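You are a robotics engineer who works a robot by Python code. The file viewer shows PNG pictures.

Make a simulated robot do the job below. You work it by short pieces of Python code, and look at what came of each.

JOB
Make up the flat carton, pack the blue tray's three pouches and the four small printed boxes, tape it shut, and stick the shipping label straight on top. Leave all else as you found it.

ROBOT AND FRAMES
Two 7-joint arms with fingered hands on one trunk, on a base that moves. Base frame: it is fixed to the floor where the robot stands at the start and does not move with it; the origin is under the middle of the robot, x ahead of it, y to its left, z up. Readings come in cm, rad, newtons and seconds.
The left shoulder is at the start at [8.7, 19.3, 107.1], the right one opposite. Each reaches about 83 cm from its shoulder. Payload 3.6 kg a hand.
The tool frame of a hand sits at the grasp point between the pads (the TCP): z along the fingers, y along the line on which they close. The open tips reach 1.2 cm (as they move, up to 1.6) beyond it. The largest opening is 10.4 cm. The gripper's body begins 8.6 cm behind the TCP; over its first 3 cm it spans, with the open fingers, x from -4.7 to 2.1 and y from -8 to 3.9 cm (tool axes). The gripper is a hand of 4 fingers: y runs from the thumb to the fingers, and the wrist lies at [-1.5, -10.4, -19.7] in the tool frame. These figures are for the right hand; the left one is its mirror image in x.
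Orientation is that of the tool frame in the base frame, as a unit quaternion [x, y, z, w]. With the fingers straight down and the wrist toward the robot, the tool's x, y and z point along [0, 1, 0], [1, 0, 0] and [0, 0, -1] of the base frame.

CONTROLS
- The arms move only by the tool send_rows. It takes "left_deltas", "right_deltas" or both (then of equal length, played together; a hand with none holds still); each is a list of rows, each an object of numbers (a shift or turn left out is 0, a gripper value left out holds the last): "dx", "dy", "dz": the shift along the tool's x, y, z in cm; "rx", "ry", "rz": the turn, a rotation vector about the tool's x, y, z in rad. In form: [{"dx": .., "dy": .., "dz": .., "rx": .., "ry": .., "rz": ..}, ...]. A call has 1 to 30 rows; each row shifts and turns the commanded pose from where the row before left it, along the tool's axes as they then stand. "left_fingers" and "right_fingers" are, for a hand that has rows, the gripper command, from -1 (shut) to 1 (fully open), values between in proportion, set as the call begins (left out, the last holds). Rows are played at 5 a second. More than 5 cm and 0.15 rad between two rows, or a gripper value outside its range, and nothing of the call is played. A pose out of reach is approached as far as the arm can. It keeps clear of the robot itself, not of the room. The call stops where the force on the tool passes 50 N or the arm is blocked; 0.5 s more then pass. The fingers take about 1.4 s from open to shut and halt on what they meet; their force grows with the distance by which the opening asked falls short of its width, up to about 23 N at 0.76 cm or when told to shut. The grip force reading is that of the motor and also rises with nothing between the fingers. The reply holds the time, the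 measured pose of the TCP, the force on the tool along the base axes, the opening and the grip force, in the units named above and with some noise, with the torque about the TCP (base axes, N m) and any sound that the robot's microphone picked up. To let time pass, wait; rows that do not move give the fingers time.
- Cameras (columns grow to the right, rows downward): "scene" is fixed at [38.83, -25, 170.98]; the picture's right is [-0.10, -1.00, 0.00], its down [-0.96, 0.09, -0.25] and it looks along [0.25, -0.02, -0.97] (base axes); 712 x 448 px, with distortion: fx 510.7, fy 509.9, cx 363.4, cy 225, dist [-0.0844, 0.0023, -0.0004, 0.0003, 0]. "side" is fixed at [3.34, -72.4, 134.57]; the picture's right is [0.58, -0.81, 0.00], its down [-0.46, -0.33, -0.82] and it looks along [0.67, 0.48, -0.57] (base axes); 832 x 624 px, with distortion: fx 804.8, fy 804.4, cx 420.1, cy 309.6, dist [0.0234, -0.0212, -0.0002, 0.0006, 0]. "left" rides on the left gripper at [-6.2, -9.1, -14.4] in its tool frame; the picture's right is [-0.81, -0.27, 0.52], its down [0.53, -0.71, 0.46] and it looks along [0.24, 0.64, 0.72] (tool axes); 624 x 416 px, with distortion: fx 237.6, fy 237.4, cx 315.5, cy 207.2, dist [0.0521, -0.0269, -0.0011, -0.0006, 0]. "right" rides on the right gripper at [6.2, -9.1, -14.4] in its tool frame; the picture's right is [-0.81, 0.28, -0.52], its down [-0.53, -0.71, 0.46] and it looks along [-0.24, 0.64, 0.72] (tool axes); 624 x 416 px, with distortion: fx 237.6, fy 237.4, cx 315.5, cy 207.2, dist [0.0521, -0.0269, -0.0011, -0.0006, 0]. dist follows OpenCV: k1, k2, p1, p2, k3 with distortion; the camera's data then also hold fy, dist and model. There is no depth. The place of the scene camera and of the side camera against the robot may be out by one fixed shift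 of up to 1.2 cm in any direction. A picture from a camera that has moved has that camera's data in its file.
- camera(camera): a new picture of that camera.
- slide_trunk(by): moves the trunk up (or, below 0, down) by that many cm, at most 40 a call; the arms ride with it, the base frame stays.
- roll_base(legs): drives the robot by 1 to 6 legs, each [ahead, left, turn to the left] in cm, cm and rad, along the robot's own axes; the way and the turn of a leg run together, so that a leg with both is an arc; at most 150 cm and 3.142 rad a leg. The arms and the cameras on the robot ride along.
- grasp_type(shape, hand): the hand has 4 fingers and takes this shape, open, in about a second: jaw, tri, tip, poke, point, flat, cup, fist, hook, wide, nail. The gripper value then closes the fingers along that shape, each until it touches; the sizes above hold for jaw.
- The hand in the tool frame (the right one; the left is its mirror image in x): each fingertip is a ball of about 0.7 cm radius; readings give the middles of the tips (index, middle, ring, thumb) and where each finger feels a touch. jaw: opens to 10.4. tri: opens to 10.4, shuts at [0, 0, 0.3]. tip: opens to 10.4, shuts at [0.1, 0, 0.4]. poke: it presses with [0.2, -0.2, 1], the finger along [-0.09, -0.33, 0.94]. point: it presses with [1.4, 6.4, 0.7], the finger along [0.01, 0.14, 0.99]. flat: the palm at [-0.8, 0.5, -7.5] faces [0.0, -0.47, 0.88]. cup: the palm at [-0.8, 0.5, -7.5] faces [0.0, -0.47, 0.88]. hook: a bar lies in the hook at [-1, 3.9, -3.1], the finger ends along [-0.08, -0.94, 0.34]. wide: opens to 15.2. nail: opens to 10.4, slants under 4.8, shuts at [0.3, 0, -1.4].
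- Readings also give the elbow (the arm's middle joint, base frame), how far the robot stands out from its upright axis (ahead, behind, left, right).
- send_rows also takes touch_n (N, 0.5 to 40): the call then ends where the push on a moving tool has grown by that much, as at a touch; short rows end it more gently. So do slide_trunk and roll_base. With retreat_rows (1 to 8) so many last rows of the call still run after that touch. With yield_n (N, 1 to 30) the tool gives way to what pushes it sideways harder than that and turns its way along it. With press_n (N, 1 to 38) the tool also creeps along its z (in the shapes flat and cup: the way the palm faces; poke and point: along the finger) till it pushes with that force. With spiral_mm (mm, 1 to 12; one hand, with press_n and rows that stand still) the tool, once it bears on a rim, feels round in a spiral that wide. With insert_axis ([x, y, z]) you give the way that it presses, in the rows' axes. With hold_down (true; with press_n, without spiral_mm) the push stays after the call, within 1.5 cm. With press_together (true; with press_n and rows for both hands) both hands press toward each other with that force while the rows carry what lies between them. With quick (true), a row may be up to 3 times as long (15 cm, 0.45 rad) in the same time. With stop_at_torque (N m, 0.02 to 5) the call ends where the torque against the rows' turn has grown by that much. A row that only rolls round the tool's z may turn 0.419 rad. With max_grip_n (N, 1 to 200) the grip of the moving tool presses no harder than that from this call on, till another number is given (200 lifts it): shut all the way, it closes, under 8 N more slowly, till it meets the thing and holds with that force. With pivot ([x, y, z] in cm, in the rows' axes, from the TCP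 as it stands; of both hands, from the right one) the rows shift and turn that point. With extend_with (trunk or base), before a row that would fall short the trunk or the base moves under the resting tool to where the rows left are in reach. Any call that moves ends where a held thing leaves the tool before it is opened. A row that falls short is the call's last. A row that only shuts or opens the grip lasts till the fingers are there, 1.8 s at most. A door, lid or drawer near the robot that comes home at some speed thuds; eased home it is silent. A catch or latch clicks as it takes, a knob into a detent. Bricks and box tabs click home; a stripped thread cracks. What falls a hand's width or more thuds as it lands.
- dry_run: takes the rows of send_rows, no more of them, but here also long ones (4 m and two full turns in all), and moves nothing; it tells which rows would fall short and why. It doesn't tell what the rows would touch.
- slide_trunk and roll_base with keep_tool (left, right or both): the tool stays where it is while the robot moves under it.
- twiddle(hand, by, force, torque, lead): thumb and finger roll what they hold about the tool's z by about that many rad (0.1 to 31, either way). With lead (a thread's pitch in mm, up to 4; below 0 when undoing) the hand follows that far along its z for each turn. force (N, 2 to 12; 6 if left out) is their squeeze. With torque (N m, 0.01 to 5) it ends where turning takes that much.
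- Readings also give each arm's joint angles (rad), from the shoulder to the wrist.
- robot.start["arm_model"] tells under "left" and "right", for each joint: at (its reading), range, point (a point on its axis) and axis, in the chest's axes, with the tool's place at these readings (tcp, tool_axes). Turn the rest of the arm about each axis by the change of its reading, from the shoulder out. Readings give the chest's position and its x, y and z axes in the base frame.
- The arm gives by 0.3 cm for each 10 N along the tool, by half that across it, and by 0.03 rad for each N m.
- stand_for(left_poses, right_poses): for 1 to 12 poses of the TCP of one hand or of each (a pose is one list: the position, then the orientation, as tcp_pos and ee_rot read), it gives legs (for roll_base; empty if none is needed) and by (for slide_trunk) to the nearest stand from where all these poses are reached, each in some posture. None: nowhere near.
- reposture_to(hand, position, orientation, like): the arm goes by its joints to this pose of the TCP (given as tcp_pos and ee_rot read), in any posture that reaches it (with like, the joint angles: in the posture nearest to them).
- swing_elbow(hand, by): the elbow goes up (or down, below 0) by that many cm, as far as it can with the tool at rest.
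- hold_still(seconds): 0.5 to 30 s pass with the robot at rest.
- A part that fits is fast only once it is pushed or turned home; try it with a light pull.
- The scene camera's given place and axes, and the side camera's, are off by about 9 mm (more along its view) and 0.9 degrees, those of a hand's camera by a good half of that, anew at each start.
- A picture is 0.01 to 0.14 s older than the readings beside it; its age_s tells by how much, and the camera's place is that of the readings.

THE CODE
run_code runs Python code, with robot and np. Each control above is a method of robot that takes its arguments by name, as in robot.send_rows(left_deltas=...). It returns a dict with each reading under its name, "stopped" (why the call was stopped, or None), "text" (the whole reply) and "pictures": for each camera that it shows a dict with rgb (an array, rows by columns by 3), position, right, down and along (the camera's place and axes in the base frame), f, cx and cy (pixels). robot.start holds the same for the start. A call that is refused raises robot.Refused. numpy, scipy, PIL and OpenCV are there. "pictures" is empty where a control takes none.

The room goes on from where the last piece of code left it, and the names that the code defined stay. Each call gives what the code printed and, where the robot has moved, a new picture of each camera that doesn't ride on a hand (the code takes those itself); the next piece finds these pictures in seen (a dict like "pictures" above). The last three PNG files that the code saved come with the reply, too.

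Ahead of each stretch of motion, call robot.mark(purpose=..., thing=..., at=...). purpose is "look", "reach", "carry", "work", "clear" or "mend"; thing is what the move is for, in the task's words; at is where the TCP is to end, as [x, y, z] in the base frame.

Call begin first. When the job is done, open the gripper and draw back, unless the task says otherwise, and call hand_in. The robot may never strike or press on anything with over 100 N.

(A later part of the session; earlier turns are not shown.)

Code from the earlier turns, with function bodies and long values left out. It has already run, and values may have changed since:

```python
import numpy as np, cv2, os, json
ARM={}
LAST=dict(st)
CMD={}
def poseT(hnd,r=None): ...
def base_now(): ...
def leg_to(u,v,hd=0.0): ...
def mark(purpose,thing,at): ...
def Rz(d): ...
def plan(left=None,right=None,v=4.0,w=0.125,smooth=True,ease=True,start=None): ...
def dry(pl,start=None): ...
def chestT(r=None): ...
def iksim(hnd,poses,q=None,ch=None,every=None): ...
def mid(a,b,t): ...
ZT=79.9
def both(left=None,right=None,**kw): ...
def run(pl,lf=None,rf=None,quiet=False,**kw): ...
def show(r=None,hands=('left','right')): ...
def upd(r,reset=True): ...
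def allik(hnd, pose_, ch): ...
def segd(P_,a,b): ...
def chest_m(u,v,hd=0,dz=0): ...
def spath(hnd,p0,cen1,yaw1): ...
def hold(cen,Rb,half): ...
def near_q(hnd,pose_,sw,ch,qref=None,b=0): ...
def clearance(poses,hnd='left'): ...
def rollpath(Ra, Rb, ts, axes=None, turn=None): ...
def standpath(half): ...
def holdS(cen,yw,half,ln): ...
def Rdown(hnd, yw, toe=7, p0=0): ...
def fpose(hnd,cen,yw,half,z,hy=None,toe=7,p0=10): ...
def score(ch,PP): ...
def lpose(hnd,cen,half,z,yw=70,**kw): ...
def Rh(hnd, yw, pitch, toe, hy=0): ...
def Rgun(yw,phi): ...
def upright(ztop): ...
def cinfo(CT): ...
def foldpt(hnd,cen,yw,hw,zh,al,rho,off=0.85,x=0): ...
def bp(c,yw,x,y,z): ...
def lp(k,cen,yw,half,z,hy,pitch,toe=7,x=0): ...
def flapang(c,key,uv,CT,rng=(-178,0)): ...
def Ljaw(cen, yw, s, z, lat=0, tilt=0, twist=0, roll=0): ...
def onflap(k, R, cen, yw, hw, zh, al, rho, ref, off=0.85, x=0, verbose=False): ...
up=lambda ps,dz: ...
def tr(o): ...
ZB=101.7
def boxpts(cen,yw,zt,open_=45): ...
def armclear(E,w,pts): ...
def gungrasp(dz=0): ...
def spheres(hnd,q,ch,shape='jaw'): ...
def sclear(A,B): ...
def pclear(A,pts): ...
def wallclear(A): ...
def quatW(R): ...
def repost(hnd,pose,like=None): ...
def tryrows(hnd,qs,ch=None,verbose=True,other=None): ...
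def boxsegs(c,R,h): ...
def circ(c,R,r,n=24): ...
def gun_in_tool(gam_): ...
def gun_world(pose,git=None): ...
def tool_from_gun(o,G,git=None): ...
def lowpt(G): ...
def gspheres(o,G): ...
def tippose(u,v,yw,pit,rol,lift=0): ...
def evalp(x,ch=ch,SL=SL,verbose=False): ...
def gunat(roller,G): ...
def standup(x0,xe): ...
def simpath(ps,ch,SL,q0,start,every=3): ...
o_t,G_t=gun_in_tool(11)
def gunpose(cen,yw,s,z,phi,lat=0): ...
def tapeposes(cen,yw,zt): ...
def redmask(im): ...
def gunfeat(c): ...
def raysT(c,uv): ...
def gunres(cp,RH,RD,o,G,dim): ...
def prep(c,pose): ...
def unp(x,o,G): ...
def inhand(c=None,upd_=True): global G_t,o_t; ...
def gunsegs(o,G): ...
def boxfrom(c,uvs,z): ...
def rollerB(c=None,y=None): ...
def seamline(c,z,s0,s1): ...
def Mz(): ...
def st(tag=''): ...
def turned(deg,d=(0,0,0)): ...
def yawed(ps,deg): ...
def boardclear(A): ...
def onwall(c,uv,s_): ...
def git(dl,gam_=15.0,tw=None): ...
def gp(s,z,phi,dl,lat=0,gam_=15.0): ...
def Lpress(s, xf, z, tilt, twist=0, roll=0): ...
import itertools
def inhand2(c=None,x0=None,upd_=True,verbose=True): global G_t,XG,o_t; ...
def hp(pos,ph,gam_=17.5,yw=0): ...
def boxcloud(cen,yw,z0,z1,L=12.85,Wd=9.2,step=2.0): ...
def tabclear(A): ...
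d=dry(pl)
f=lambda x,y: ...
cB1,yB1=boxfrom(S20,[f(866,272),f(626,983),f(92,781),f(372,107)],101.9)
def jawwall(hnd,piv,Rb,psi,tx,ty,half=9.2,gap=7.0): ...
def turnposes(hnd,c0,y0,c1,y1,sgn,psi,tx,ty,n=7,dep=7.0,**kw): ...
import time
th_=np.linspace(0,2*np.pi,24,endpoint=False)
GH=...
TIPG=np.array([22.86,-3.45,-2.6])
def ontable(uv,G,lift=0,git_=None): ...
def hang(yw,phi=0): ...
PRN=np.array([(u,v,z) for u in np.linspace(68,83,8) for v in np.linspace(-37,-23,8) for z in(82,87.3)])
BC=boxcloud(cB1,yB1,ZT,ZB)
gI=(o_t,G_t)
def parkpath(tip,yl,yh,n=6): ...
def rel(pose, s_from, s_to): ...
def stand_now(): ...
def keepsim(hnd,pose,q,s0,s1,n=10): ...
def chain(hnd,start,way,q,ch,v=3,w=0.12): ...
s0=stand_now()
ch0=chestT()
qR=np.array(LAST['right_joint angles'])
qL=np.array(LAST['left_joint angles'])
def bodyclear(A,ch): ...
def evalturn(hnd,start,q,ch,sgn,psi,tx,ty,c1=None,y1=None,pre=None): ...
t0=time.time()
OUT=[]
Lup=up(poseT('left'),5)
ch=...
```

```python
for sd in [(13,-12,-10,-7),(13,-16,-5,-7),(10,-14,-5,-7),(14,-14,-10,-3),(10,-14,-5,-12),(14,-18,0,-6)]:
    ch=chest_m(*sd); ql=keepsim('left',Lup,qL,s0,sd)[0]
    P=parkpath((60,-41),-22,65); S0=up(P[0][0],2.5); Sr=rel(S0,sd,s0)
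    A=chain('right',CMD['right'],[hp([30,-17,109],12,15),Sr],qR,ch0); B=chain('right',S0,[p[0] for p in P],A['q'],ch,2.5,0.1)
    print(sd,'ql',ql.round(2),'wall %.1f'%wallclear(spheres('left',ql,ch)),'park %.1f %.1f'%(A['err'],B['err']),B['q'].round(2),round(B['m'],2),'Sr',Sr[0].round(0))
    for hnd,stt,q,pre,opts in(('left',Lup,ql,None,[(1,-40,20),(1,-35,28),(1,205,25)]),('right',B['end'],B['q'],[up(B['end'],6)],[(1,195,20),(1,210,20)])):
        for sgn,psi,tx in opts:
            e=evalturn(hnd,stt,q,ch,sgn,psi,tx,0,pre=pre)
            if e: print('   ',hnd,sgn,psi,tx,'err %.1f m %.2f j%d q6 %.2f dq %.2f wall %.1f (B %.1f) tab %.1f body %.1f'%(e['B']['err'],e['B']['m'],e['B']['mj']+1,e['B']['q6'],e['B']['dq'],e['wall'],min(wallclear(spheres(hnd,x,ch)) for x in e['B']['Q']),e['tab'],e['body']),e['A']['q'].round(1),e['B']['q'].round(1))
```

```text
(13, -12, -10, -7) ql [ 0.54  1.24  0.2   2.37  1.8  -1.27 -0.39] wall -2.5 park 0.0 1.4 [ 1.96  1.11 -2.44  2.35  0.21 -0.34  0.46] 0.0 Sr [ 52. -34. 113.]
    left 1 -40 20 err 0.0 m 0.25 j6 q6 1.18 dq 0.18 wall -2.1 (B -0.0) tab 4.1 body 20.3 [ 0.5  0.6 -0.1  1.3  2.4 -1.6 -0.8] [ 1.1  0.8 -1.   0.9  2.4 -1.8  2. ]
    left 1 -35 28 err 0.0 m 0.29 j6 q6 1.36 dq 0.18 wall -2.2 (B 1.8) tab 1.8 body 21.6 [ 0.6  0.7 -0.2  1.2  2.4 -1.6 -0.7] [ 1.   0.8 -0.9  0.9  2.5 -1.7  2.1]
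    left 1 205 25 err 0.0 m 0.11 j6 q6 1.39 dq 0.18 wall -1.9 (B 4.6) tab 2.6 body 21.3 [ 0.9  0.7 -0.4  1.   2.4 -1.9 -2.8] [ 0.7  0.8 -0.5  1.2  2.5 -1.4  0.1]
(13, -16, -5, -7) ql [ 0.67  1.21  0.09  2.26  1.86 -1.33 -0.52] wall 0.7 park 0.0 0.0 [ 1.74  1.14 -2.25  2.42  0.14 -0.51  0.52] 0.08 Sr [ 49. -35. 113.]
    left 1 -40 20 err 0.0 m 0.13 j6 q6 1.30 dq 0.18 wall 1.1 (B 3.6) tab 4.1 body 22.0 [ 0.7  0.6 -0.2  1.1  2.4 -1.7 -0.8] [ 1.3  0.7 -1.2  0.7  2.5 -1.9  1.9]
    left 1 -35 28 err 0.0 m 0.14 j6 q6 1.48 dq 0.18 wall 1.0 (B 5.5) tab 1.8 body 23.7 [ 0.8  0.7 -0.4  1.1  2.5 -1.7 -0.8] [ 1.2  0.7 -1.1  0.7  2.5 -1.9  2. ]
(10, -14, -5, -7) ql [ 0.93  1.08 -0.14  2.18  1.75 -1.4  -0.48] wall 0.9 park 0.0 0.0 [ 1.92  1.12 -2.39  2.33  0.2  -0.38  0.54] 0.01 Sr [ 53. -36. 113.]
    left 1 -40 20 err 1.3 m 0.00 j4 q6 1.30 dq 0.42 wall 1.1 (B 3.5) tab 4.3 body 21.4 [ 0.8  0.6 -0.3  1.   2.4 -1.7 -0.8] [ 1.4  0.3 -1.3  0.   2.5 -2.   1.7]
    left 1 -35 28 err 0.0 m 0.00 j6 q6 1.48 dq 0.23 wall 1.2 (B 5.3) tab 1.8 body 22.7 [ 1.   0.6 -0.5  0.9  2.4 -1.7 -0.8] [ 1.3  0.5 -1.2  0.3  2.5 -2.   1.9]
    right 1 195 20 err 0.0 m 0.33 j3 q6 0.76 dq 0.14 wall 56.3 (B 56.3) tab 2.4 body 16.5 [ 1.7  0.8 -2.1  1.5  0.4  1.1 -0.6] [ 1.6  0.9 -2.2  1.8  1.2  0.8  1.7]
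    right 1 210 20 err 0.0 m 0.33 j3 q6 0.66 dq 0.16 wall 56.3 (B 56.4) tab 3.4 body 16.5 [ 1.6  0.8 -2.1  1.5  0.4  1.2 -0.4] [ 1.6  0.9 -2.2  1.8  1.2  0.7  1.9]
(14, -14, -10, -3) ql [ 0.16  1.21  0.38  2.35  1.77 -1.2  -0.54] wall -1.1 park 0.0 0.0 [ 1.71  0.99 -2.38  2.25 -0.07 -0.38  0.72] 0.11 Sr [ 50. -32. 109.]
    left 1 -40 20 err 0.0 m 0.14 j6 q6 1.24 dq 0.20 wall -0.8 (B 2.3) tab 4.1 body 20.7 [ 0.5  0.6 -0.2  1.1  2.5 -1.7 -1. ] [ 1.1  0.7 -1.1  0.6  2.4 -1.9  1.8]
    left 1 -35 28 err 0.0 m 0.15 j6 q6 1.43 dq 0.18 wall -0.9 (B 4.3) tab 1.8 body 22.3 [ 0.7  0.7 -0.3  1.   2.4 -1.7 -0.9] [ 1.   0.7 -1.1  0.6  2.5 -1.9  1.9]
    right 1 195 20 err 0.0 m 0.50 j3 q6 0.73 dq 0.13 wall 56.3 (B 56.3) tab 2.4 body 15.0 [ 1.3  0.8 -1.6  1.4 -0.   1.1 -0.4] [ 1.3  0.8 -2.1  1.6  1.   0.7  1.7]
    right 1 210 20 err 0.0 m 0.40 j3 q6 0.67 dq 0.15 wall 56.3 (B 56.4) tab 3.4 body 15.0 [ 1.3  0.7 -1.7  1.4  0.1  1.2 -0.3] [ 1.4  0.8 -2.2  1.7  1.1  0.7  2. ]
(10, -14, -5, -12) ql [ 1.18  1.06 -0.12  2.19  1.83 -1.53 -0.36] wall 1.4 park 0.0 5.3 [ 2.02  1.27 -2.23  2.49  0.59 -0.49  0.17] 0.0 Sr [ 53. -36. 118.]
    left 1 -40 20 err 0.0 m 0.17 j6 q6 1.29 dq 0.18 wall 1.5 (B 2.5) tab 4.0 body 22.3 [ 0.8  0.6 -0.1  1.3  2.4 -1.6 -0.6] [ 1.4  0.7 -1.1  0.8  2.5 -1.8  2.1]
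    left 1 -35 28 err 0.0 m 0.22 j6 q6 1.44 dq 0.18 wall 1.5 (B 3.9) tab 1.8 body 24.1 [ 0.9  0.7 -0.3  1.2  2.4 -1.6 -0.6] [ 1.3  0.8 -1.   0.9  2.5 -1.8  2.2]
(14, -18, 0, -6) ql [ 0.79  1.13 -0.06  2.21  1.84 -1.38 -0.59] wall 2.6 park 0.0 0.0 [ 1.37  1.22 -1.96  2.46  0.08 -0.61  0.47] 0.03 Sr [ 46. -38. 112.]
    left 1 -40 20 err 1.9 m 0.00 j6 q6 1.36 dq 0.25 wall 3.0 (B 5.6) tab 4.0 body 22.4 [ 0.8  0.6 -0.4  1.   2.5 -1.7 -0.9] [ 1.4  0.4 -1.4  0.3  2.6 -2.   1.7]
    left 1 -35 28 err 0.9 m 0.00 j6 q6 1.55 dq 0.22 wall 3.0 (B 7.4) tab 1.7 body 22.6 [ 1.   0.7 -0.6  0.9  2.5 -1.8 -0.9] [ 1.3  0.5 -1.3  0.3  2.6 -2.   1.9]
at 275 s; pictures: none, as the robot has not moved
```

```python
rng=np.random.default_rng(0); t0=time.time(); CAND=[]
def evalL(sd,psi,tx,ty,c1,y1,sgn=1):
    ch=chest_m(*sd); ps=turnposes('left',cB1,yB1,c1,y1,sgn,psi,tx,ty,n=13,gap=5); n=Rz(yB1)@[1,0,0]; P0_=(ps[0][0]+n*4,ps[0][1]); Pr=rel(P0_,sd,s0)
    A=chain('left',poseT('left'),[(poseT('left')[0]+[-1,3,2.5],poseT('left')[1]),Pr],qL,ch0,5,0.2)
    if A['err']>0.3: return None
    B=chain('left',P0_,ps,A['q'],ch,5,0.2); S=[spheres('left',x,ch) for x in B['Q']]
    return dict(A=A,B=B,wall=min(wallclear(x) for x in S),tab=min(tabclear(x[:11]) for x in S),Pr=Pr)
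for i in range(170):
    sd=(rng.uniform(12,16),rng.uniform(-15,-6),rng.uniform(-18,-4),rng.uniform(-9,1.7)); psi=rng.uniform(-50,-25) if i%3 else rng.uniform(195,225); tx=rng.uniform(12,30); ty=rng.uniform(-12,12)
    c1=(52.5,rng.uniform(-12,-9)); y1=rng.uniform(74,80)
    e=evalL(sd,psi,tx,ty,c1,y1)
    if e and e['B']['err']<0.2: CAND.append((min(e['B']['m'],e['wall']/10,e['tab']/8),np.round(sd,1),round(psi),round(tx),round(ty),round(c1[1],1),round(y1),round(e['B']['m'],2),e['B']['mj']+1,round(e['wall'],1),round(e['tab'],1),e['A']['q'].round(1),e['B']['q'].round(1)))
print(time.time()-t0)
for x in sorted(CAND,key=lambda x:-x[0])[:14]: print(*x)
```

```text
44.38358235359192
0.20565857749277647 [ 14.5 -12.6 -17.4  -8.8] 219 28 3 -9.8 77 0.22 6 2.1 3.2 [ 0.6  0.8 -0.2  1.   2.5 -1.9 -2.6] [ 0.2  1.  -0.1  1.5  2.5 -1.4  0.3]
0.18728682441413047 [ 14.9 -12.7 -11.1  -0.6] -33 27 1 -10.0 76 0.23 6 2.2 1.5 [ 0.7  0.7 -0.4  0.7  2.4 -1.8 -1. ] [ 0.8  0.7 -1.   0.7  2.5 -1.8  1.9]
0.16776779983483392 [ 15.  -13.9 -14.5  -0.4] -39 28 2 -9.6 75 0.17 6 3.6 2.0 [ 0.6  0.7 -0.4  0.7  2.4 -1.8 -1.1] [ 0.8  0.8 -0.9  0.7  2.5 -1.8  1.7]
0.13725489415753742 [ 15.9 -10.5  -7.5   0.8] -38 28 5 -11.1 79 0.28 6 1.4 1.7 [ 0.7  0.6 -0.4  0.7  2.3 -1.8 -1.1] [ 0.8  0.6 -1.   0.7  2.5 -1.7  1.8]
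0.12959043766697959 [ 15.3 -14.2  -5.2  -0.7] -45 17 2 -10.9 78 0.27 6 1.3 4.0 [ 0.8  0.5 -0.4  0.4  2.4 -1.9 -1.3] [ 1.   0.7 -1.1  0.8  2.4 -1.7  1.7]
0.12392223661303951 [ 16.  -12.6  -6.4  -7.1] 213 29 5 -9.1 77 0.18 6 1.2 3.4 [ 0.8  0.6 -0.4  0.8  2.4 -2.  -2.8] [ 0.6  0.9 -0.6  1.3  2.5 -1.4  0.1]
0.0950400144632468 [ 13.5 -10.5  -6.8  -6.2] -46 29 9 -9.4 77 0.25 6 1.0 1.9 [ 0.7  0.6 -0.3  1.   2.2 -1.7 -1. ] [ 1.   0.8 -0.9  0.9  2.5 -1.8  1.8]
0.08872794165419187 [ 13.6 -14.2 -15.3   1.5] -26 12 -10 -10.0 75 0.15 6 0.9 1.9 [ 0.7  0.6 -0.3  0.2  2.5 -2.  -1. ] [ 0.9  0.7 -1.   0.6  2.2 -1.9  2.1]
0.06817145156935638 [ 15.  -10.2  -8.6  -1.4] -45 29 -4 -10.2 75 0.24 6 0.7 3.3 [ 0.9  0.5 -0.5  0.5  2.4 -1.9 -1.2] [ 0.8  0.8 -1.   1.   2.5 -1.6  1.9]
0.06168087053506142 [ 15.1 -12.4 -17.2  -6.5] -36 28 4 -10.2 74 0.3 6 0.6 1.5 [ 0.3  0.8 -0.   1.2  2.4 -1.7 -0.8] [ 0.6  1.  -0.5  1.2  2.5 -1.7  2. ]
0.05293980561808524 [ 15.7  -9.6 -16.6  -3.1] 214 27 2 -11.4 80 0.14 6 0.5 3.3 [ 0.7  0.7 -0.3  0.8  2.3 -2.  -2.9] [ 0.2  0.9 -0.3  1.4  2.5 -1.2  0.1]
0.050334091600483744 [ 12.6 -14.9 -11.9  -0.8] -35 18 5 -10.5 80 0.05 6 2.3 2.9 [ 0.6  0.6 -0.2  0.6  2.4 -1.8 -1. ] [ 1.   0.7 -1.1  0.5  2.5 -2.   1.8]
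0.035359896918077616 [ 12.  -10.7 -15.4   1.4] -28 29 2 -10.5 79 0.17 6 2.9 0.3 [ 0.8  0.6 -0.4  0.4  2.3 -1.9 -1. ] [ 0.8  0.6 -0.9  0.5  2.5 -1.8  1.9]
0.02797176207849217 [ 13.8 -11.3  -9.7  -1.6] -27 23 10 -10.8 79 0.04 6 1.6 0.2 [ 0.5  0.6 -0.1  1.   2.2 -1.6 -0.8] [ 1.   0.6 -1.1  0.5  2.5 -2.   1.9]
at 275 s; pictures: none, as the robot has not moved
```

```python
sdT=(15,-13,-12,-2); chT=chest_m(*sdT); sdP=(15,-13,-12,1.75); chP=chest_m(*sdP)
c1T,y1T=(52.5,-10),76
e=evalL(sdT,-38,25,2,c1T,y1T); print('L',e['B']['err'],e['B']['m'],e['wall'],e['tab'],e['Pr'][0].round(1))
def gcloud(pose,git_=None):
    o,G=gun_world(pose,git_); return np.c_[o+GH@G.T,np.zeros(len(GH))]
PRN=np.array([(u,v,z) for u in np.linspace(70,83,14) for v in np.linspace(-37,-23,15) for z in(81,83,85,87)]+[(68,v,87.2) for v in np.linspace(-34.2,-26.6,8)])
for tip,yl,yh in [((60,-41),-22,65),((62,-41.5),-12,65),((62,-41.5),-12,80),((63,-42),-3,70),((63,-42),-3,85),((63,-39),5,80)]:
    P=parkpath(tip,yl,yh); S0=up(P[0][0],2.5); Sr=rel(S0,sdP,s0)
    A=chain('right',CMD['right'],[hp([30,-17,109],12,15),Sr],qR,ch0); B=chain('right',S0,[p[0] for p in P],A['q'],chP,2.5,0.1)
    SA=[spheres('right',q,chP) for q in B['Q']]
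    print(tip,yl,yh,'Sr',Sr[0].round(0),'A err %.1f q6 %.2f dq %.2f'%(A['err'],A['q6'],A['dq']),A['q'].round(2),'| B err %.1f m %.2f q6 %.2f dq %.2f'%(B['err'],B['m'],B['q6'],B['dq']),B['q'].round(2),'box %.1f prn %.1f'%(min(pclear(x,BC) for x in SA),min(pclear(gcloud(p_),PRN) for p_ in B['pl'])),'handle',P[-1][1].round(1))
    for psi,tx in[(200,20),(215,20),(-40,20)]:
        e=evalturn('right',up(B['end'],-3.75),B['q'],chT,1,psi,tx,0,c1T,y1T,pre=[up(B['end'],4)])
        if e: print('     ',psi,tx,'err %.1f m %.2f j%d q6 %.2f dq %.2f tab %.1f'%(e['B']['err'],e['B']['m'],e['B']['mj']+1,e['B']['q6'],e['B']['dq'],e['tab']),e['A']['q'].round(1),e['B']['q'].round(1))
```

```text
L 2.3392825462519022e-07 0.26296778140378874 1.4787007346121648 2.507331899091855 [27.3 12.6 97.2]
(60, -41) -22 65 Sr [ 50. -32. 105.] A err 0.0 q6 0.03 dq 0.15 [ 0.7   1.08 -0.84  1.62 -0.22  0.2   2.66] | B err 0.0 m 0.13 q6 0.02 dq 0.21 [ 1.55  0.88 -2.4   2.07 -0.39 -0.31  1.02] box 2.2 prn 2.7 handle [ 40.1 -29.2  82.5]
      200 20 err 0.0 m 0.60 j3 q6 0.65 dq 0.13 tab 3.0 [ 1.1  0.7 -1.5  1.4 -0.2  1.2 -0.3] [ 1.2  0.8 -2.   1.7  0.8  0.7  1.9]
      215 20 err 0.0 m 0.49 j3 q6 0.58 dq 0.14 tab 3.2 [ 1.1  0.7 -1.5  1.3 -0.   1.2 -0.1] [ 1.3  0.8 -2.1  1.7  0.9  0.6  2.1]
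      -40 20 err 39.4 m 0.00 j3 q6 0.40 dq 0.22 tab 4.7 [ 1.3  0.8 -2.   1.6  0.8  1.   1. ] [ 1.8  0.4 -2.6  1.7  1.2  1.1  3. ]
(62, -41.5) -12 65 Sr [ 52. -32. 105.] A err 0.0 q6 0.01 dq 0.14 [ 0.81  1.05 -0.93  1.54 -0.21  0.22  2.66] | B err 0.0 m 0.38 q6 0.22 dq 0.10 [ 0.92  1.12 -1.53  1.96 -1.68  0.4   1.93] box 4.6 prn 2.1 handle [ 40.4 -33.4  82.5]
      200 20 err 0.0 m 0.71 j4 q6 0.53 dq 0.14 tab 3.0 [ 0.8  0.7 -1.   1.4 -0.5  1.3 -0. ] [ 0.9  0.9 -1.6  1.7  0.4  0.5  2.2]
      215 20 err 0.0 m 0.55 j7 q6 0.45 dq 0.13 tab 3.2 [ 0.8  0.6 -1.   1.3 -0.5  1.3  0.2] [ 1.   0.9 -1.7  1.7  0.4  0.5  2.5]
      -40 20 err 39.4 m 0.00 j3 q6 0.24 dq 0.20 tab 4.7 [ 0.6  0.8 -1.1  1.6 -0.   0.8  1.6] [ 1.8  0.4 -2.6  1.7  1.2  1.1  3. ]
(62, -41.5) -12 80 Sr [ 53. -30. 105.] A err 0.0 q6 0.03 dq 0.21 [ 1.06  0.95 -1.14  1.22 -0.23  0.63  2.69] | B err 0.0 m 0.35 q6 0.36 dq 0.10 [ 1.01  1.12 -1.63  1.96 -1.67  0.36  1.94] box 4.9 prn 1.9 handle [ 40.4 -33.4  82.5]
      200 20 err 0.0 m 0.71 j4 q6 0.54 dq 0.13 tab 3.0 [ 0.9  0.7 -1.   1.4 -0.5  1.3 -0. ] [ 0.9  0.9 -1.6  1.7  0.5  0.5  2.1]
      215 20 err 0.0 m 0.59 j7 q6 0.46 dq 0.13 tab 3.2 [ 0.8  0.7 -1.   1.3 -0.4  1.3  0.1] [ 1.   0.9 -1.7  1.7  0.5  0.5  2.4]
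      -40 20 err 39.4 m 0.00 j3 q6 0.24 dq 0.20 tab 4.7 [ 0.7  0.8 -1.1  1.6  0.1  0.8  1.5] [ 1.8  0.4 -2.6  1.7  1.2  1.1  3. ]
(63, -42) -3 70 Sr [ 53. -31. 105.] A err 0.0 q6 0.03 dq 0.16 [ 0.95  1.   -1.05  1.38 -0.2   0.38  2.68] | B err 0.0 m 0.37 q6 0.37 dq 0.07 [ 0.79  1.14 -1.3   1.84 -1.34  0.63  1.43] box 6.5 prn 2.2 handle [ 40.4 -37.4  82.5]
      200 20 err 0.0 m 0.71 j4 q6 0.53 dq 0.14 tab 3.0 [ 0.8  0.6 -0.9  1.4 -0.6  1.3  0. ] [ 0.9  0.9 -1.5  1.7  0.3  0.5  2.2]
      215 20 err 0.0 m 0.50 j7 q6 0.44 dq 0.14 tab 3.2 [ 0.8  0.6 -0.9  1.3 -0.5  1.3  0.2] [ 1.   0.9 -1.6  1.7  0.4  0.5  2.5]
      -40 20 err 39.4 m 0.00 j3 q6 0.24 dq 0.20 tab 4.7 [ 0.6  0.8 -1.   1.6 -0.1  0.8  1.6] [ 1.8  0.4 -2.6  1.7  1.2  1.1  3. ]
(63, -42) -3 85 Sr [ 54. -30. 105.] A err 0.0 q6 0.04 dq 0.23 [ 1.16  0.85 -1.2   1.02 -0.25  0.81  2.69] | B err 0.0 m 0.34 q6 0.58 dq 0.10 [ 0.9   1.14 -1.43  1.84 -1.29  0.58  1.41] box 6.8 prn 1.9 handle [ 40.4 -37.4  82.5]
      200 20 err 0.0 m 0.71 j4 q6 0.54 dq 0.13 tab 3.0 [ 0.8  0.7 -1.   1.4 -0.5  1.3 -0. ] [ 0.9  0.9 -1.6  1.7  0.4  0.5  2.2]
      215 20 err 0.0 m 0.58 j7 q6 0.46 dq 0.13 tab 3.2 [ 0.8  0.6 -1.   1.3 -0.4  1.3  0.2] [ 1.   0.9 -1.7  1.7  0.5  0.5  2.4]
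      -40 20 err 39.4 m 0.00 j3 q6 0.24 dq 0.20 tab 4.7 [ 0.7  0.8 -1.1  1.6  0.   0.8  1.5] [ 1.8  0.4 -2.6  1.7  1.2  1.1  3. ]
(63, -39) 5 80 Sr [ 53. -28. 105.] A err 0.0 q6 0.01 dq 0.20 [ 1.09  0.92 -1.19  1.26 -0.22  0.56  2.68] | B err 0.0 m 0.36 q6 0.54 dq 0.07 [ 0.87  1.12 -1.36  1.8  -1.26  0.72  1.28] box 5.4 prn 1.1 handle [ 39.9 -37.6  82.5]
      200 20 err 0.0 m 0.71 j4 q6 0.54 dq 0.13 tab 3.0 [ 0.8  0.7 -1.   1.4 -0.5  1.3 -0. ] [ 0.9  0.9 -1.6  1.7  0.4  0.5  2.2]
      215 20 err 0.0 m 0.55 j7 q6 0.45 dq 0.13 tab 3.2 [ 0.8  0.6 -1.   1.3 -0.4  1.3  0.2] [ 1.   0.9 -1.7  1.7  0.4  0.5  2.4]
      -40 20 err 39.4 m 0.00 j3 q6 0.24 dq 0.20 tab 4.7 [ 0.6  0.8 -1.1  1.6  0.   0.8  1.6] [ 1.8  0.4 -2.6  1.7  1.2  1.1  3. ]
at 275 s; pictures: none, as the robot has not moved
```

```python
TIPP,YL,YH=(62.5,-41.5),-6,72
P=parkpath(TIPP,YL,YH); S0=up(P[0][0],3.0); Sr=rel(S0,sdT,s0)
psL=turnposes('left',cB1,yB1,c1T,y1T,1,-38,25,2,n=13,gap=5); nL=Rz(yB1)@[1,0,0]; PL0=(psL[0][0]+nL*4.5,psL[0][1]); Lr=rel(PL0,sdT,s0)
CMD['left']=poseT('left'); l0=CMD['left']
wl=[(l0[0]+[-0.5,1.5,2.2],l0[1]),(np.array([43,10,104.]),mid(l0[1],Lr[1],0.4)),Lr]
wr=[hp([30,-17,109],12,15),(np.array([40,-28,108.5]),mid(hp([0,0,0],12,15)[1],Sr[1],0.5)),Sr]
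pl=both(left=wl,right=wr,v=3.0,w=0.11); print(len(pl['left']),Lr[0],Sr[0])
oL=iksim('left',pl['left'],every=4); oR=iksim('right',pl['right'],every=4)
print('L box',np.round([pclear(spheres('left',x[0],ch0),BC) for x in oL],1)); print('L-R',min(sclear(spheres('left',a[0],ch0),spheres('right',b[0],ch0)) for a,b in zip(oL,oR)))
print('gun box',np.round([pclear(gspheres(*gun_world(p_)),BC) for p_ in pl['right']],1),'tab',min(tabclear(gcloud(p_)) for p_ in pl['right']))
def arc(sa,sb,t):
    a=np.radians(sb[2]-sa[2]); d=(Rz(-sa[2])@[sb[0]-sa[0],sb[1]-sa[1],0])[:2]
    Vm=lambda a:np.eye(2) if abs(a)<1e-6 else np.array([[np.sin(a),-(1-np.cos(a))],[1-np.cos(a),np.sin(a)]])/a
    w=np.linalg.solve(Vm(a),d); p=Rz(sa[2])@np.r_[Vm(a*t)@w*t,0]; return (sa[0]+p[0],sa[1]+p[1],sa[2]+t*(sb[2]-sa[2]),sb[3])
for t in np.linspace(0,1,6):
    s_=arc(s0,sdT,t); c_=chest_m(*s_); AL=spheres('left',oL[-1][0],c_); AR=spheres('right',oR[-1][0],c_); g=gcloud(rel(Sr,s0,s_))
    print(np.round(s_,1),'L box %.1f wall %.1f tab %.1f | gun box %.1f prn %.1f tab %.1f | R box %.1f'%(pclear(AL,BC),wallclear(AL),tabclear(AL),pclear(g,BC),pclear(g,PRN),tabclear(g),pclear(AR,BC)))
B=chain('right',S0,[p[0] for p in P],oR[-1][0],chT,2.5,0.1); print(B['err'],B['m'],B['q6'],B['q'])
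dry(pl);
```

```text
15 [27.3  13.14 97.15] [ 52.92 -30.85 108.99]
l 0 [ 1.3   0.37 -0.64  0.85  1.5  -1.44 -1.32] err 0.0 elb [ 19.  15. 118.] wr [ 48.  15. 121.]
l 4 [ 1.25  0.48 -0.49  0.7   1.72 -1.64 -1.29] err 0.0 elb [ 17.  18. 118.] wr [ 45.  26. 118.]
l 8 [ 1.02  0.62 -0.41  0.73  2.06 -1.74 -1.13] err 0.0 elb [ 11.  21. 114.] wr [ 37.  33. 109.]
l 12 [ 0.66  0.72 -0.4   0.78  2.45 -1.77 -1.06] err 0.0 elb [  3.  22. 109.] wr [26. 35. 97.]
l 14 [ 0.63  0.74 -0.44  0.78  2.53 -1.76 -1.07] err 0.0 elb [  3.  23. 109.] wr [25. 35. 96.]
r 0 [ 0.49  0.62 -1.2   2.4  -0.81 -1.    2.31] err 0.0 elb [ 10. -52. 104.] wr [ 12. -23. 110.]
r 4 [ 0.38  1.07 -0.96  2.48 -0.74 -0.72  2.71] err 0.0 elb [  7. -62. 113.] wr [ 15. -35. 111.]
r 8 [ 0.12  1.15 -0.4   2.2  -0.42 -0.15  2.68] err 0.0 elb [  4. -65. 116.] wr [ 24. -44. 111.]
r 12 [ 0.87  1.16 -0.99  1.69 -0.18  0.23  2.69] err 0.0 elb [ 13. -63. 119.] wr [ 37. -49. 112.]
r 14 [ 1.14  1.09 -1.23  1.48 -0.12  0.36  2.7 ] err 0.0 elb [ 16. -61. 120.] wr [ 42. -50. 112.]
L box [ 2.   2.9  3.3  3.9  4.7  5.4  6.   6.5  7.3  8.4  9.9 11.7 13.9 14.8 14.8]
L-R 16.486432790210962
gun box [3.1 2.4 1.5 0.9 0.8 1.2 2.2 3.5 4.5 4.9 5.1 5.  4.7 4.2 4. ] tab 5.952163379506601
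[ -6.  -18.2   8.1  -2. ] L box 15.3 wall -2.2 tab 9.2 | gun box 6.0 prn 9.3 tab 3.0 | R box 8.2
[ -1.9 -16.6   4.1  -2. ] L box 10.3 wall -1.9 tab 4.0 | gun box 8.0 prn 6.8 tab 3.0 | R box 10.1
[  2.2 -15.2   0.1  -2. ] L box 6.4 wall -0.9 tab 2.9 | gun box 10.8 prn 4.5 tab 3.0 | R box 12.6
[  6.4 -14.2  -4.   -2. ] L box 5.2 wall 0.5 tab 2.9 | gun box 13.4 prn 4.2 tab 3.0 | R box 15.1
[ 10.7 -13.4  -8.   -2. ] L box 4.5 wall 2.5 tab 2.9 | gun box 15.7 prn 4.8 tab 3.0 | R box 16.9
[ 15. -13. -12.  -2.] L box 3.4 wall 5.0 tab 2.9 | gun box 17.9 prn 7.1 tab 3.0 | R box 19.0
9.104814162216897e-14 0.35789657246940676 0.3337168836839998 [ 1.09  1.23 -1.55  2.04 -1.45  0.5   1.69]
every row is in reach
at 275 s; pictures: scene, side
```

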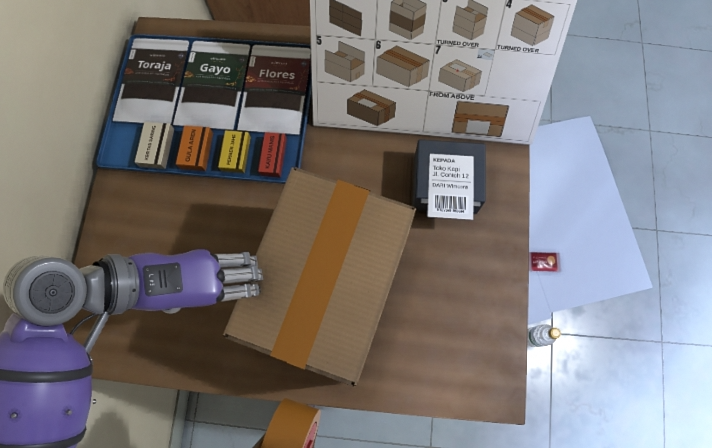

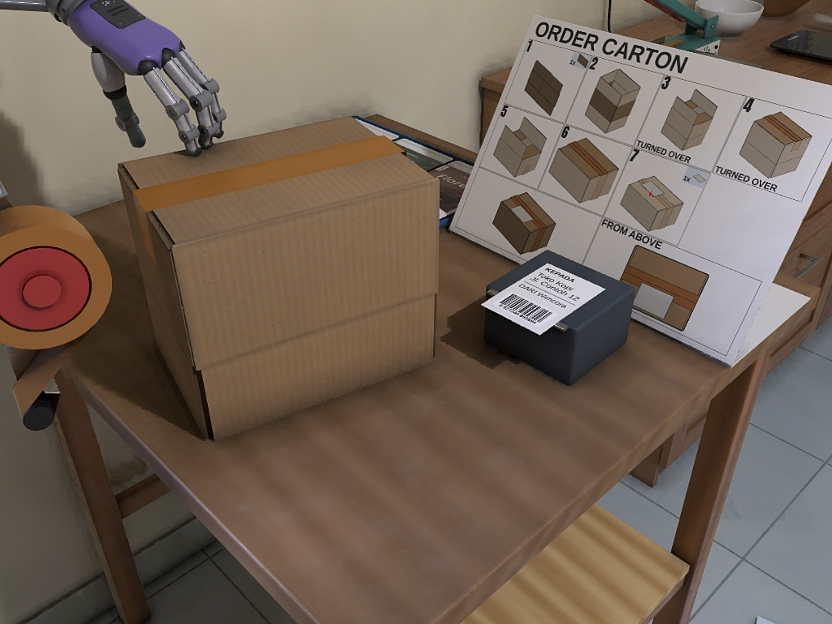

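```python
Lr=(np.array([35,9.5,111.]),mid(l0[1],rel(PL0,sdT,s0)[1],0.35))
wl=[(l0[0]+[-1,0.8,2.8],l0[1]),(np.array([43,6,109.]),mid(l0[1],Lr[1],0.5)),Lr]
wr=[hp([29,-18,109],12,15),(np.array([38,-30,108.5]),mid(hp([0,0,0],12,15)[1],Sr[1],0.5)),Sr]
pl=both(left=wl,right=wr,v=2.8,w=0.10); print(len(pl['left']))
oL=iksim('left',pl['left'],every=5); oR=iksim('right',pl['right'],every=5)
wc=min(wallclear(spheres('left',x[0],ch0)) for x in oL); gc=min(pclear(gspheres(*gun_world(p_)),BC) for p_ in pl['right']); print('wall',wc,'gun',gc)
cl_=[]
for t in np.linspace(0,1,6):
    s_=arc(s0,sdT,t); c_=chest_m(*s_); AL=spheres('left',oL[-1][0],c_); cl_.append((pclear(AL,BC),wallclear(AL)))
print(np.round(cl_,1),rel(Lr,s0,sdT)[0])
d=dry(pl); assert 'every row is in reach' in d['text'] and wc>2.5 and gc>1.5 and np.min(cl_)>2
mark('carry','tape gun: to a resting place at the right of the table',Sr[0])
r=run(pl); st(); inhand2();
```

```text
17
l 0 [ 1.29  0.38 -0.64  0.87  1.5  -1.44 -1.31] err 0.0 elb [ 19.  15. 118.] wr [ 48.  15. 121.]
l 5 [ 1.08  0.66 -0.43  1.29  1.78 -1.59 -0.98] err 0.0 elb [ 12.  22. 115.] wr [ 39.  24. 124.]
l 10 [ 0.91  0.79 -0.3   1.42  1.96 -1.62 -0.88] err 0.0 elb [  7.  25. 114.] wr [ 34.  28. 124.]
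l 15 [ 0.91  0.79 -0.3   1.42  1.96 -1.62 -0.88] err 0.0 elb [  7.  25. 114.] wr [ 34.  28. 124.]
l 16 [ 0.91  0.79 -0.3   1.42  1.96 -1.62 -0.88] err 0.0 elb [  7.  25. 114.] wr [ 34.  28. 124.]
r 0 [ 0.49  0.61 -1.21  2.4  -0.81 -1.    2.3 ] err 0.0 elb [ 10. -51. 104.] wr [ 12. -23. 110.]
r 5 [ 0.25  1.15 -0.85  2.5  -0.81 -0.67  2.81] err 0.0 elb [  5. -64. 115.] wr [ 14. -37. 111.]
r 10 [-0.    1.18 -0.23  2.14 -0.36 -0.01  2.67] err 0.0 elb [  3. -65. 117.] wr [ 25. -48. 111.]
r 15 [ 1.07  1.11 -1.16  1.53 -0.15  0.33  2.72] err 0.0 elb [ 15. -62. 120.] wr [ 41. -50. 112.]
r 16 [ 1.14  1.09 -1.23  1.48 -0.11  0.36  2.7 ] err 0.0 elb [ 16. -61. 120.] wr [ 42. -50. 112.]
wall 4.562930242051583 gun 1.7694331666485104
[[6.8 4.4]
 [3.  5. ]
 [2.5 6.1]
 [2.2 6.7]
 [1.9 7.4]
 [1.9 8.6]] [ 63.    -1.08 107.25]
right hand would fall short: row 5 (row 5: joint 4 at its end (1 is at the shoulder); short by 1.9 cm and 0.017 rad; another posture of the arm reaches the last pose; with extend_with the robot looks for a place from which the rows are in reach)
Traceback (most recent call last):
  File "code196", line 11, in <module>
    d=dry(pl); assert 'every row is in reach' in d['text'] and wc>2.5 and gc>1.5 and np.min(cl_)>2
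                      ^^^^^^^^^^^^^^^^^^^^^^^^^^^^^^^^^^^^^^^^^^^^^^^^^^^^^^^^^^^^^^^^^^^^^^^^^^^^
AssertionError
at 275 s; pictures: scene, side
```

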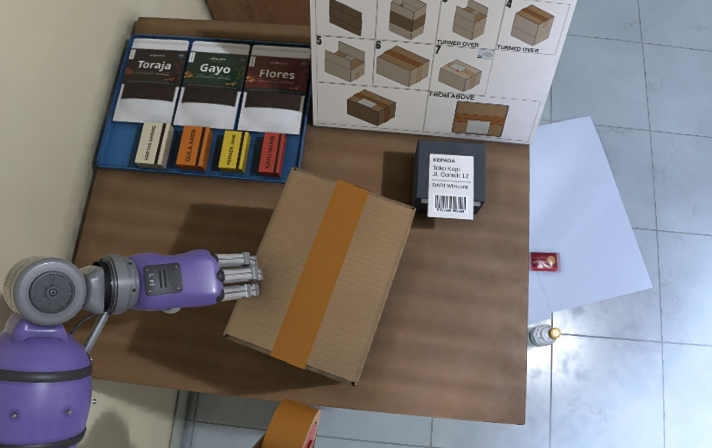

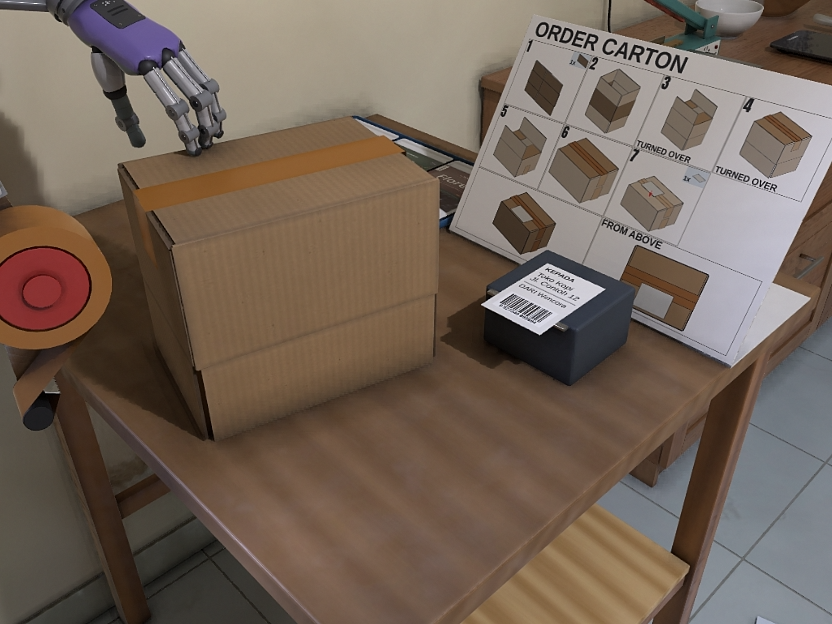

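```python
Lr=(np.array([35,10,112.]),Lr[1])
wl=[(l0[0]+[-1,0.8,2.8],l0[1]),(np.array([43,6,109.5]),mid(l0[1],Lr[1],0.5)),Lr]
wr=[hp([30.3,-13,106.5],6,15),hp([32,-22,105.5],1,15),(np.array([40,-30,106.5]),mid(hp([0,0,0],1,15)[1],Sr[1],0.5)),Sr]
pl=both(left=wl,right=wr,v=2.6,w=0.08); print(len(pl['left']))
oL=iksim('left',pl['left']); oR=iksim('right',pl['right'],every=3)
wc=min(wallclear(spheres('left',x[0],ch0)) for x in oL); gc=min(pclear(gspheres(*gun_world(p_)),BC) for p_ in pl['right']); tc=min(tabclear(gcloud(p_)) for p_ in pl['right']); print('wall',wc,'gun',gc,'tab',tc)
d=dry(pl); assert 'every row is in reach' in d['text'] and wc>2.5 and gc>1.5 and tc>2
mark('carry','tape gun: to a resting place at the right of the table',Sr[0])
r=run(pl); st(); inhand2();
```

```text
18
r 0 [ 0.5   0.6  -1.2   2.37 -0.8  -0.99  2.32] err 0.0 elb [ 10. -51. 104.] wr [ 12. -23. 110.]
r 3 [ 0.45  0.85 -1.08  2.4  -0.64 -0.84  2.58] err 0.0 elb [  8. -58. 108.] wr [ 15. -29. 109.]
r 6 [ 0.21  1.07 -0.78  2.41 -0.62 -0.6   2.76] err 0.0 elb [  4. -63. 113.] wr [ 16. -37. 109.]
r 9 [-0.04  1.13 -0.33  2.25 -0.4  -0.2   2.68] err 0.0 elb [  2. -65. 115.] wr [ 21. -44. 109.]
r 12 [ 0.33  1.21 -0.55  1.98 -0.23  0.05  2.66] err 0.0 elb [  7. -65. 117.] wr [ 29. -48. 110.]
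r 15 [ 0.93  1.16 -1.05  1.65 -0.15  0.26  2.7 ] err 0.0 elb [ 13. -63. 119.] wr [ 38. -50. 112.]
r 17 [ 1.14  1.09 -1.24  1.48 -0.1   0.36  2.69] err 0.0 elb [ 16. -61. 120.] wr [ 42. -50. 112.]
wall 4.069676201502526 gun 1.192876447513786 tab 4.363298611975844
every row is in reach
Traceback (most recent call last):
  File "code197", line 7, in <module>
    d=dry(pl); assert 'every row is in reach' in d['text'] and wc>2.5 and gc>1.5 and tc>2
                      ^^^^^^^^^^^^^^^^^^^^^^^^^^^^^^^^^^^^^^^^^^^^^^^^^^^^^^^^^^^^^^^^^^^
AssertionError
at 275 s; pictures: scene, side
```

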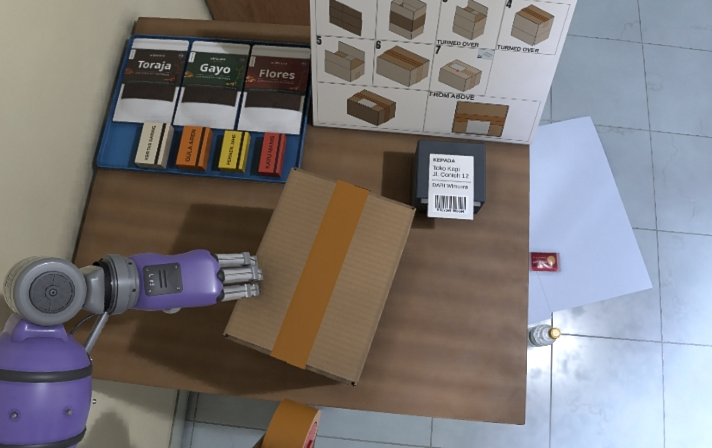

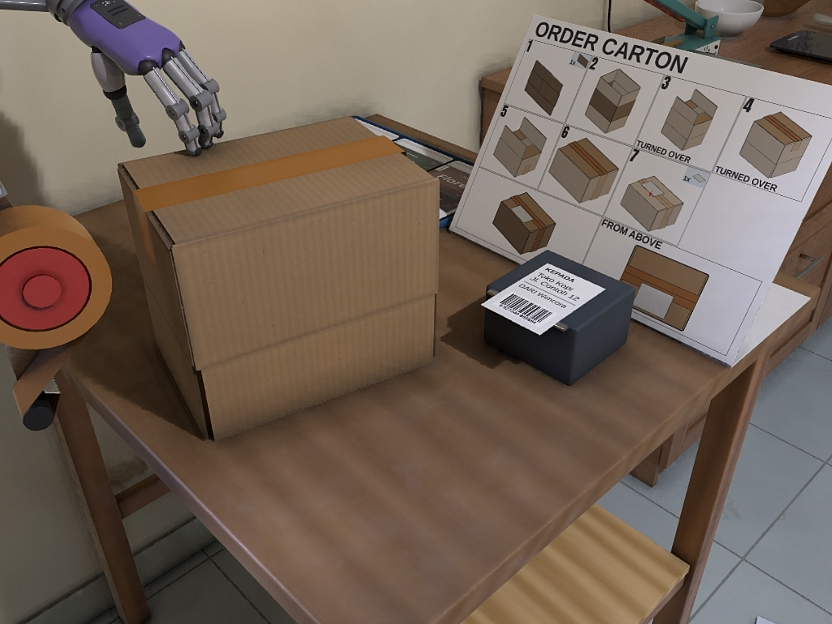

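```python
wr=[hp([29.7,-13,106.3],6,15),hp([31.5,-22,105.2],1,15),(np.array([39.5,-30,106.5]),mid(hp([0,0,0],1,15)[1],Sr[1],0.5)),Sr]
pl=both(left=wl,right=wr,v=2.6,w=0.08)
gc=min(pclear(gcloud(p_),BC) for p_ in pl['right']); print(gc)
d=dry(pl); assert 'every row is in reach' in d['text'] and gc>1.8
mark('carry','tape gun: to a resting place at the right of the table',Sr[0])
r=run(pl); st(); inhand2();
```

```text
2.2645387085926
every row is in reach
  off left [-0.14 -0.26 -0.54] 0.023
t 279.0 
L p [ 34.86   9.74 111.46] y [ 0.38 -0.83  0.4 ] z [-0.08 -0.46 -0.89] F [ 0.5 -0.7  0.9] M [-0.    0.03  0.02] gap 7.54 0.0 elb [  7.  25. 115.] q [ 0.92  0.8  -0.29  1.44  1.94 -1.63 -0.85] touch 
R p [ 52.76 -30.79 108.84] y [ 1.   -0.02  0.04] z [ 0.03  0.96 -0.27] F [-1.  -0.4 -4.2] M [0. 0. 0.] gap 1.24 22.9 elb [ 16. -61. 120.] q [ 1.09  1.08 -1.18  1.49 -0.2   0.36  2.78] touch [[0.62, 0.87, 0.41], [-1.16, 0.58, 0.15], [-2.63, 0.25, -0.05], [-0.15, -1.51, 0.3]]
 t 279.0 FR(x,s,z) [-0.62  0.81 -4.2 ] M about gz 0 FL [-0.5 -0.7  0.9] touch [[0.62, 0.87, 0.41], [-1.16, 0.58, 0.15], [-2.63, 0.25, -0.05], [-0.15, -1.51, 0.3]] []
in hand: shift [-0.81 -0.57  0.2 ] turn xyz [-0.6 12.4 13. ] med 0.013 n 53 53 roller in tool [-19.63  -8.46   4.42]
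at 279 s; pictures: scene, side
```

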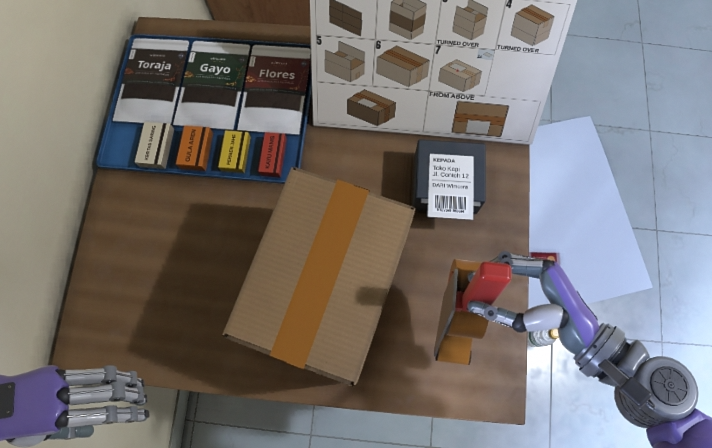

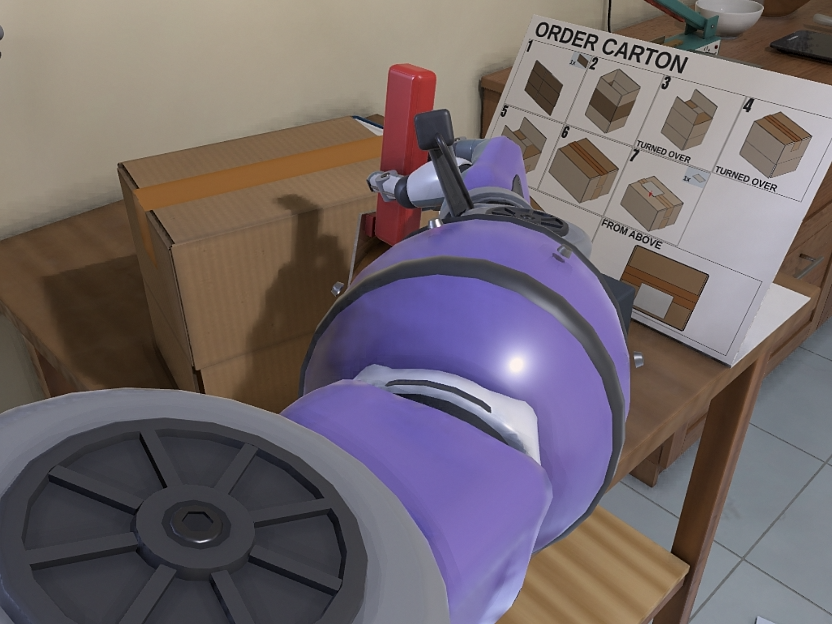

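```python
mark('carry','tape gun: to a resting place at the right of the table',S0[0])
r=robot.roll_base(legs=[leg_to(15,-13,np.radians(-12))]); upd(r); show(r,('left','right')); print(stand_now())
assert not r['stopped']
r=robot.slide_trunk(by=-3.6); upd(r); show(r,('left','right')); print(stand_now(),chestT()[0],chT[0])
inhand2(); o_,G_=gun_world(poseT('right')); print('tip',(o_+G_@TIPG).round(1),'lowest %.1f'%(gcloud(poseT('right'))[:,2].min()),G_.round(2))
```

```text
t 281.0 
L p [ 63.26  -0.69 111.56] y [ 0.07 -0.92  0.39] z [-0.24 -0.4  -0.89] F [0.5 1.4 0.5] M [ 0.01 -0.04  0.  ] gap 7.54 0.0 elb [ 42.  23. 115.] q [ 0.93  0.8  -0.29  1.43  1.94 -1.64 -0.85] touch 
R p [ 65.96 -44.97 108.59] y [ 0.93 -0.36  0.04] z [ 0.36  0.9  -0.27] F [ 0.7  0.  -4. ] M [ 0.04 -0.03  0.01] gap 1.26 23.2 elb [ 21. -61. 120.] q [ 1.09  1.08 -1.18  1.48 -0.2   0.36  2.77] touch [[0.68, 0.89, 0.42], [-1.22, 0.48, 0.04], [-2.58, 0.15, -0.14], [-0.08, -1.49, 0.24]]
(np.float64(14.92657925114778), np.float64(-12.817325456553117), np.float64(-12.342142640327376), np.float64(1.700000000000017))
t 282.1 
L p [ 63.22  -0.7  108.09] y [ 0.07 -0.92  0.4 ] z [-0.23 -0.4  -0.89] F [-0.  -0.4 -0.3] M [-0.01 -0.   -0.01] gap 7.54 0.1 elb [ 43.  22. 108.] q [ 0.93  0.74 -0.11  1.55  1.87 -1.71 -0.78] touch 
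R p [ 66.02 -44.95 105.19] y [ 0.93 -0.36  0.04] z [ 0.36  0.89 -0.27] F [-0.4 -0.3 -4.5] M [ 0.05 -0.02 -0.02] gap 1.27 23.3 elb [ 22. -62. 117.] q [ 1.26  1.17 -1.28  1.59  0.04  0.32  2.58] touch [[0.6, 0.94, 0.31], [-1.17, 0.48, 0.03], [-2.57, 0.16, -0.06], [-0.1, -1.5, 0.33]]
(np.float64(14.966108386405644), np.float64(-12.811206023101757), np.float64(-12.342142640327376), np.float64(-1.759999999999991)) [ 17.5  -13.63 126.41] [ 17.16 -13.64 126.17]
in hand: shift [-0.73 -0.48  0.13] turn xyz [-0.7 12.9 13.3] med 0.029 n 56 55 roller in tool [-19.46  -8.48   4.54]
tip [ 59.7 -40.5  84.8] lowest 83.5 [[-0.19  0.9  -0.4 ]
 [ 0.04 -0.4  -0.91]
 [-0.98 -0.19  0.04]]
at 282 s; pictures: scene, side
```

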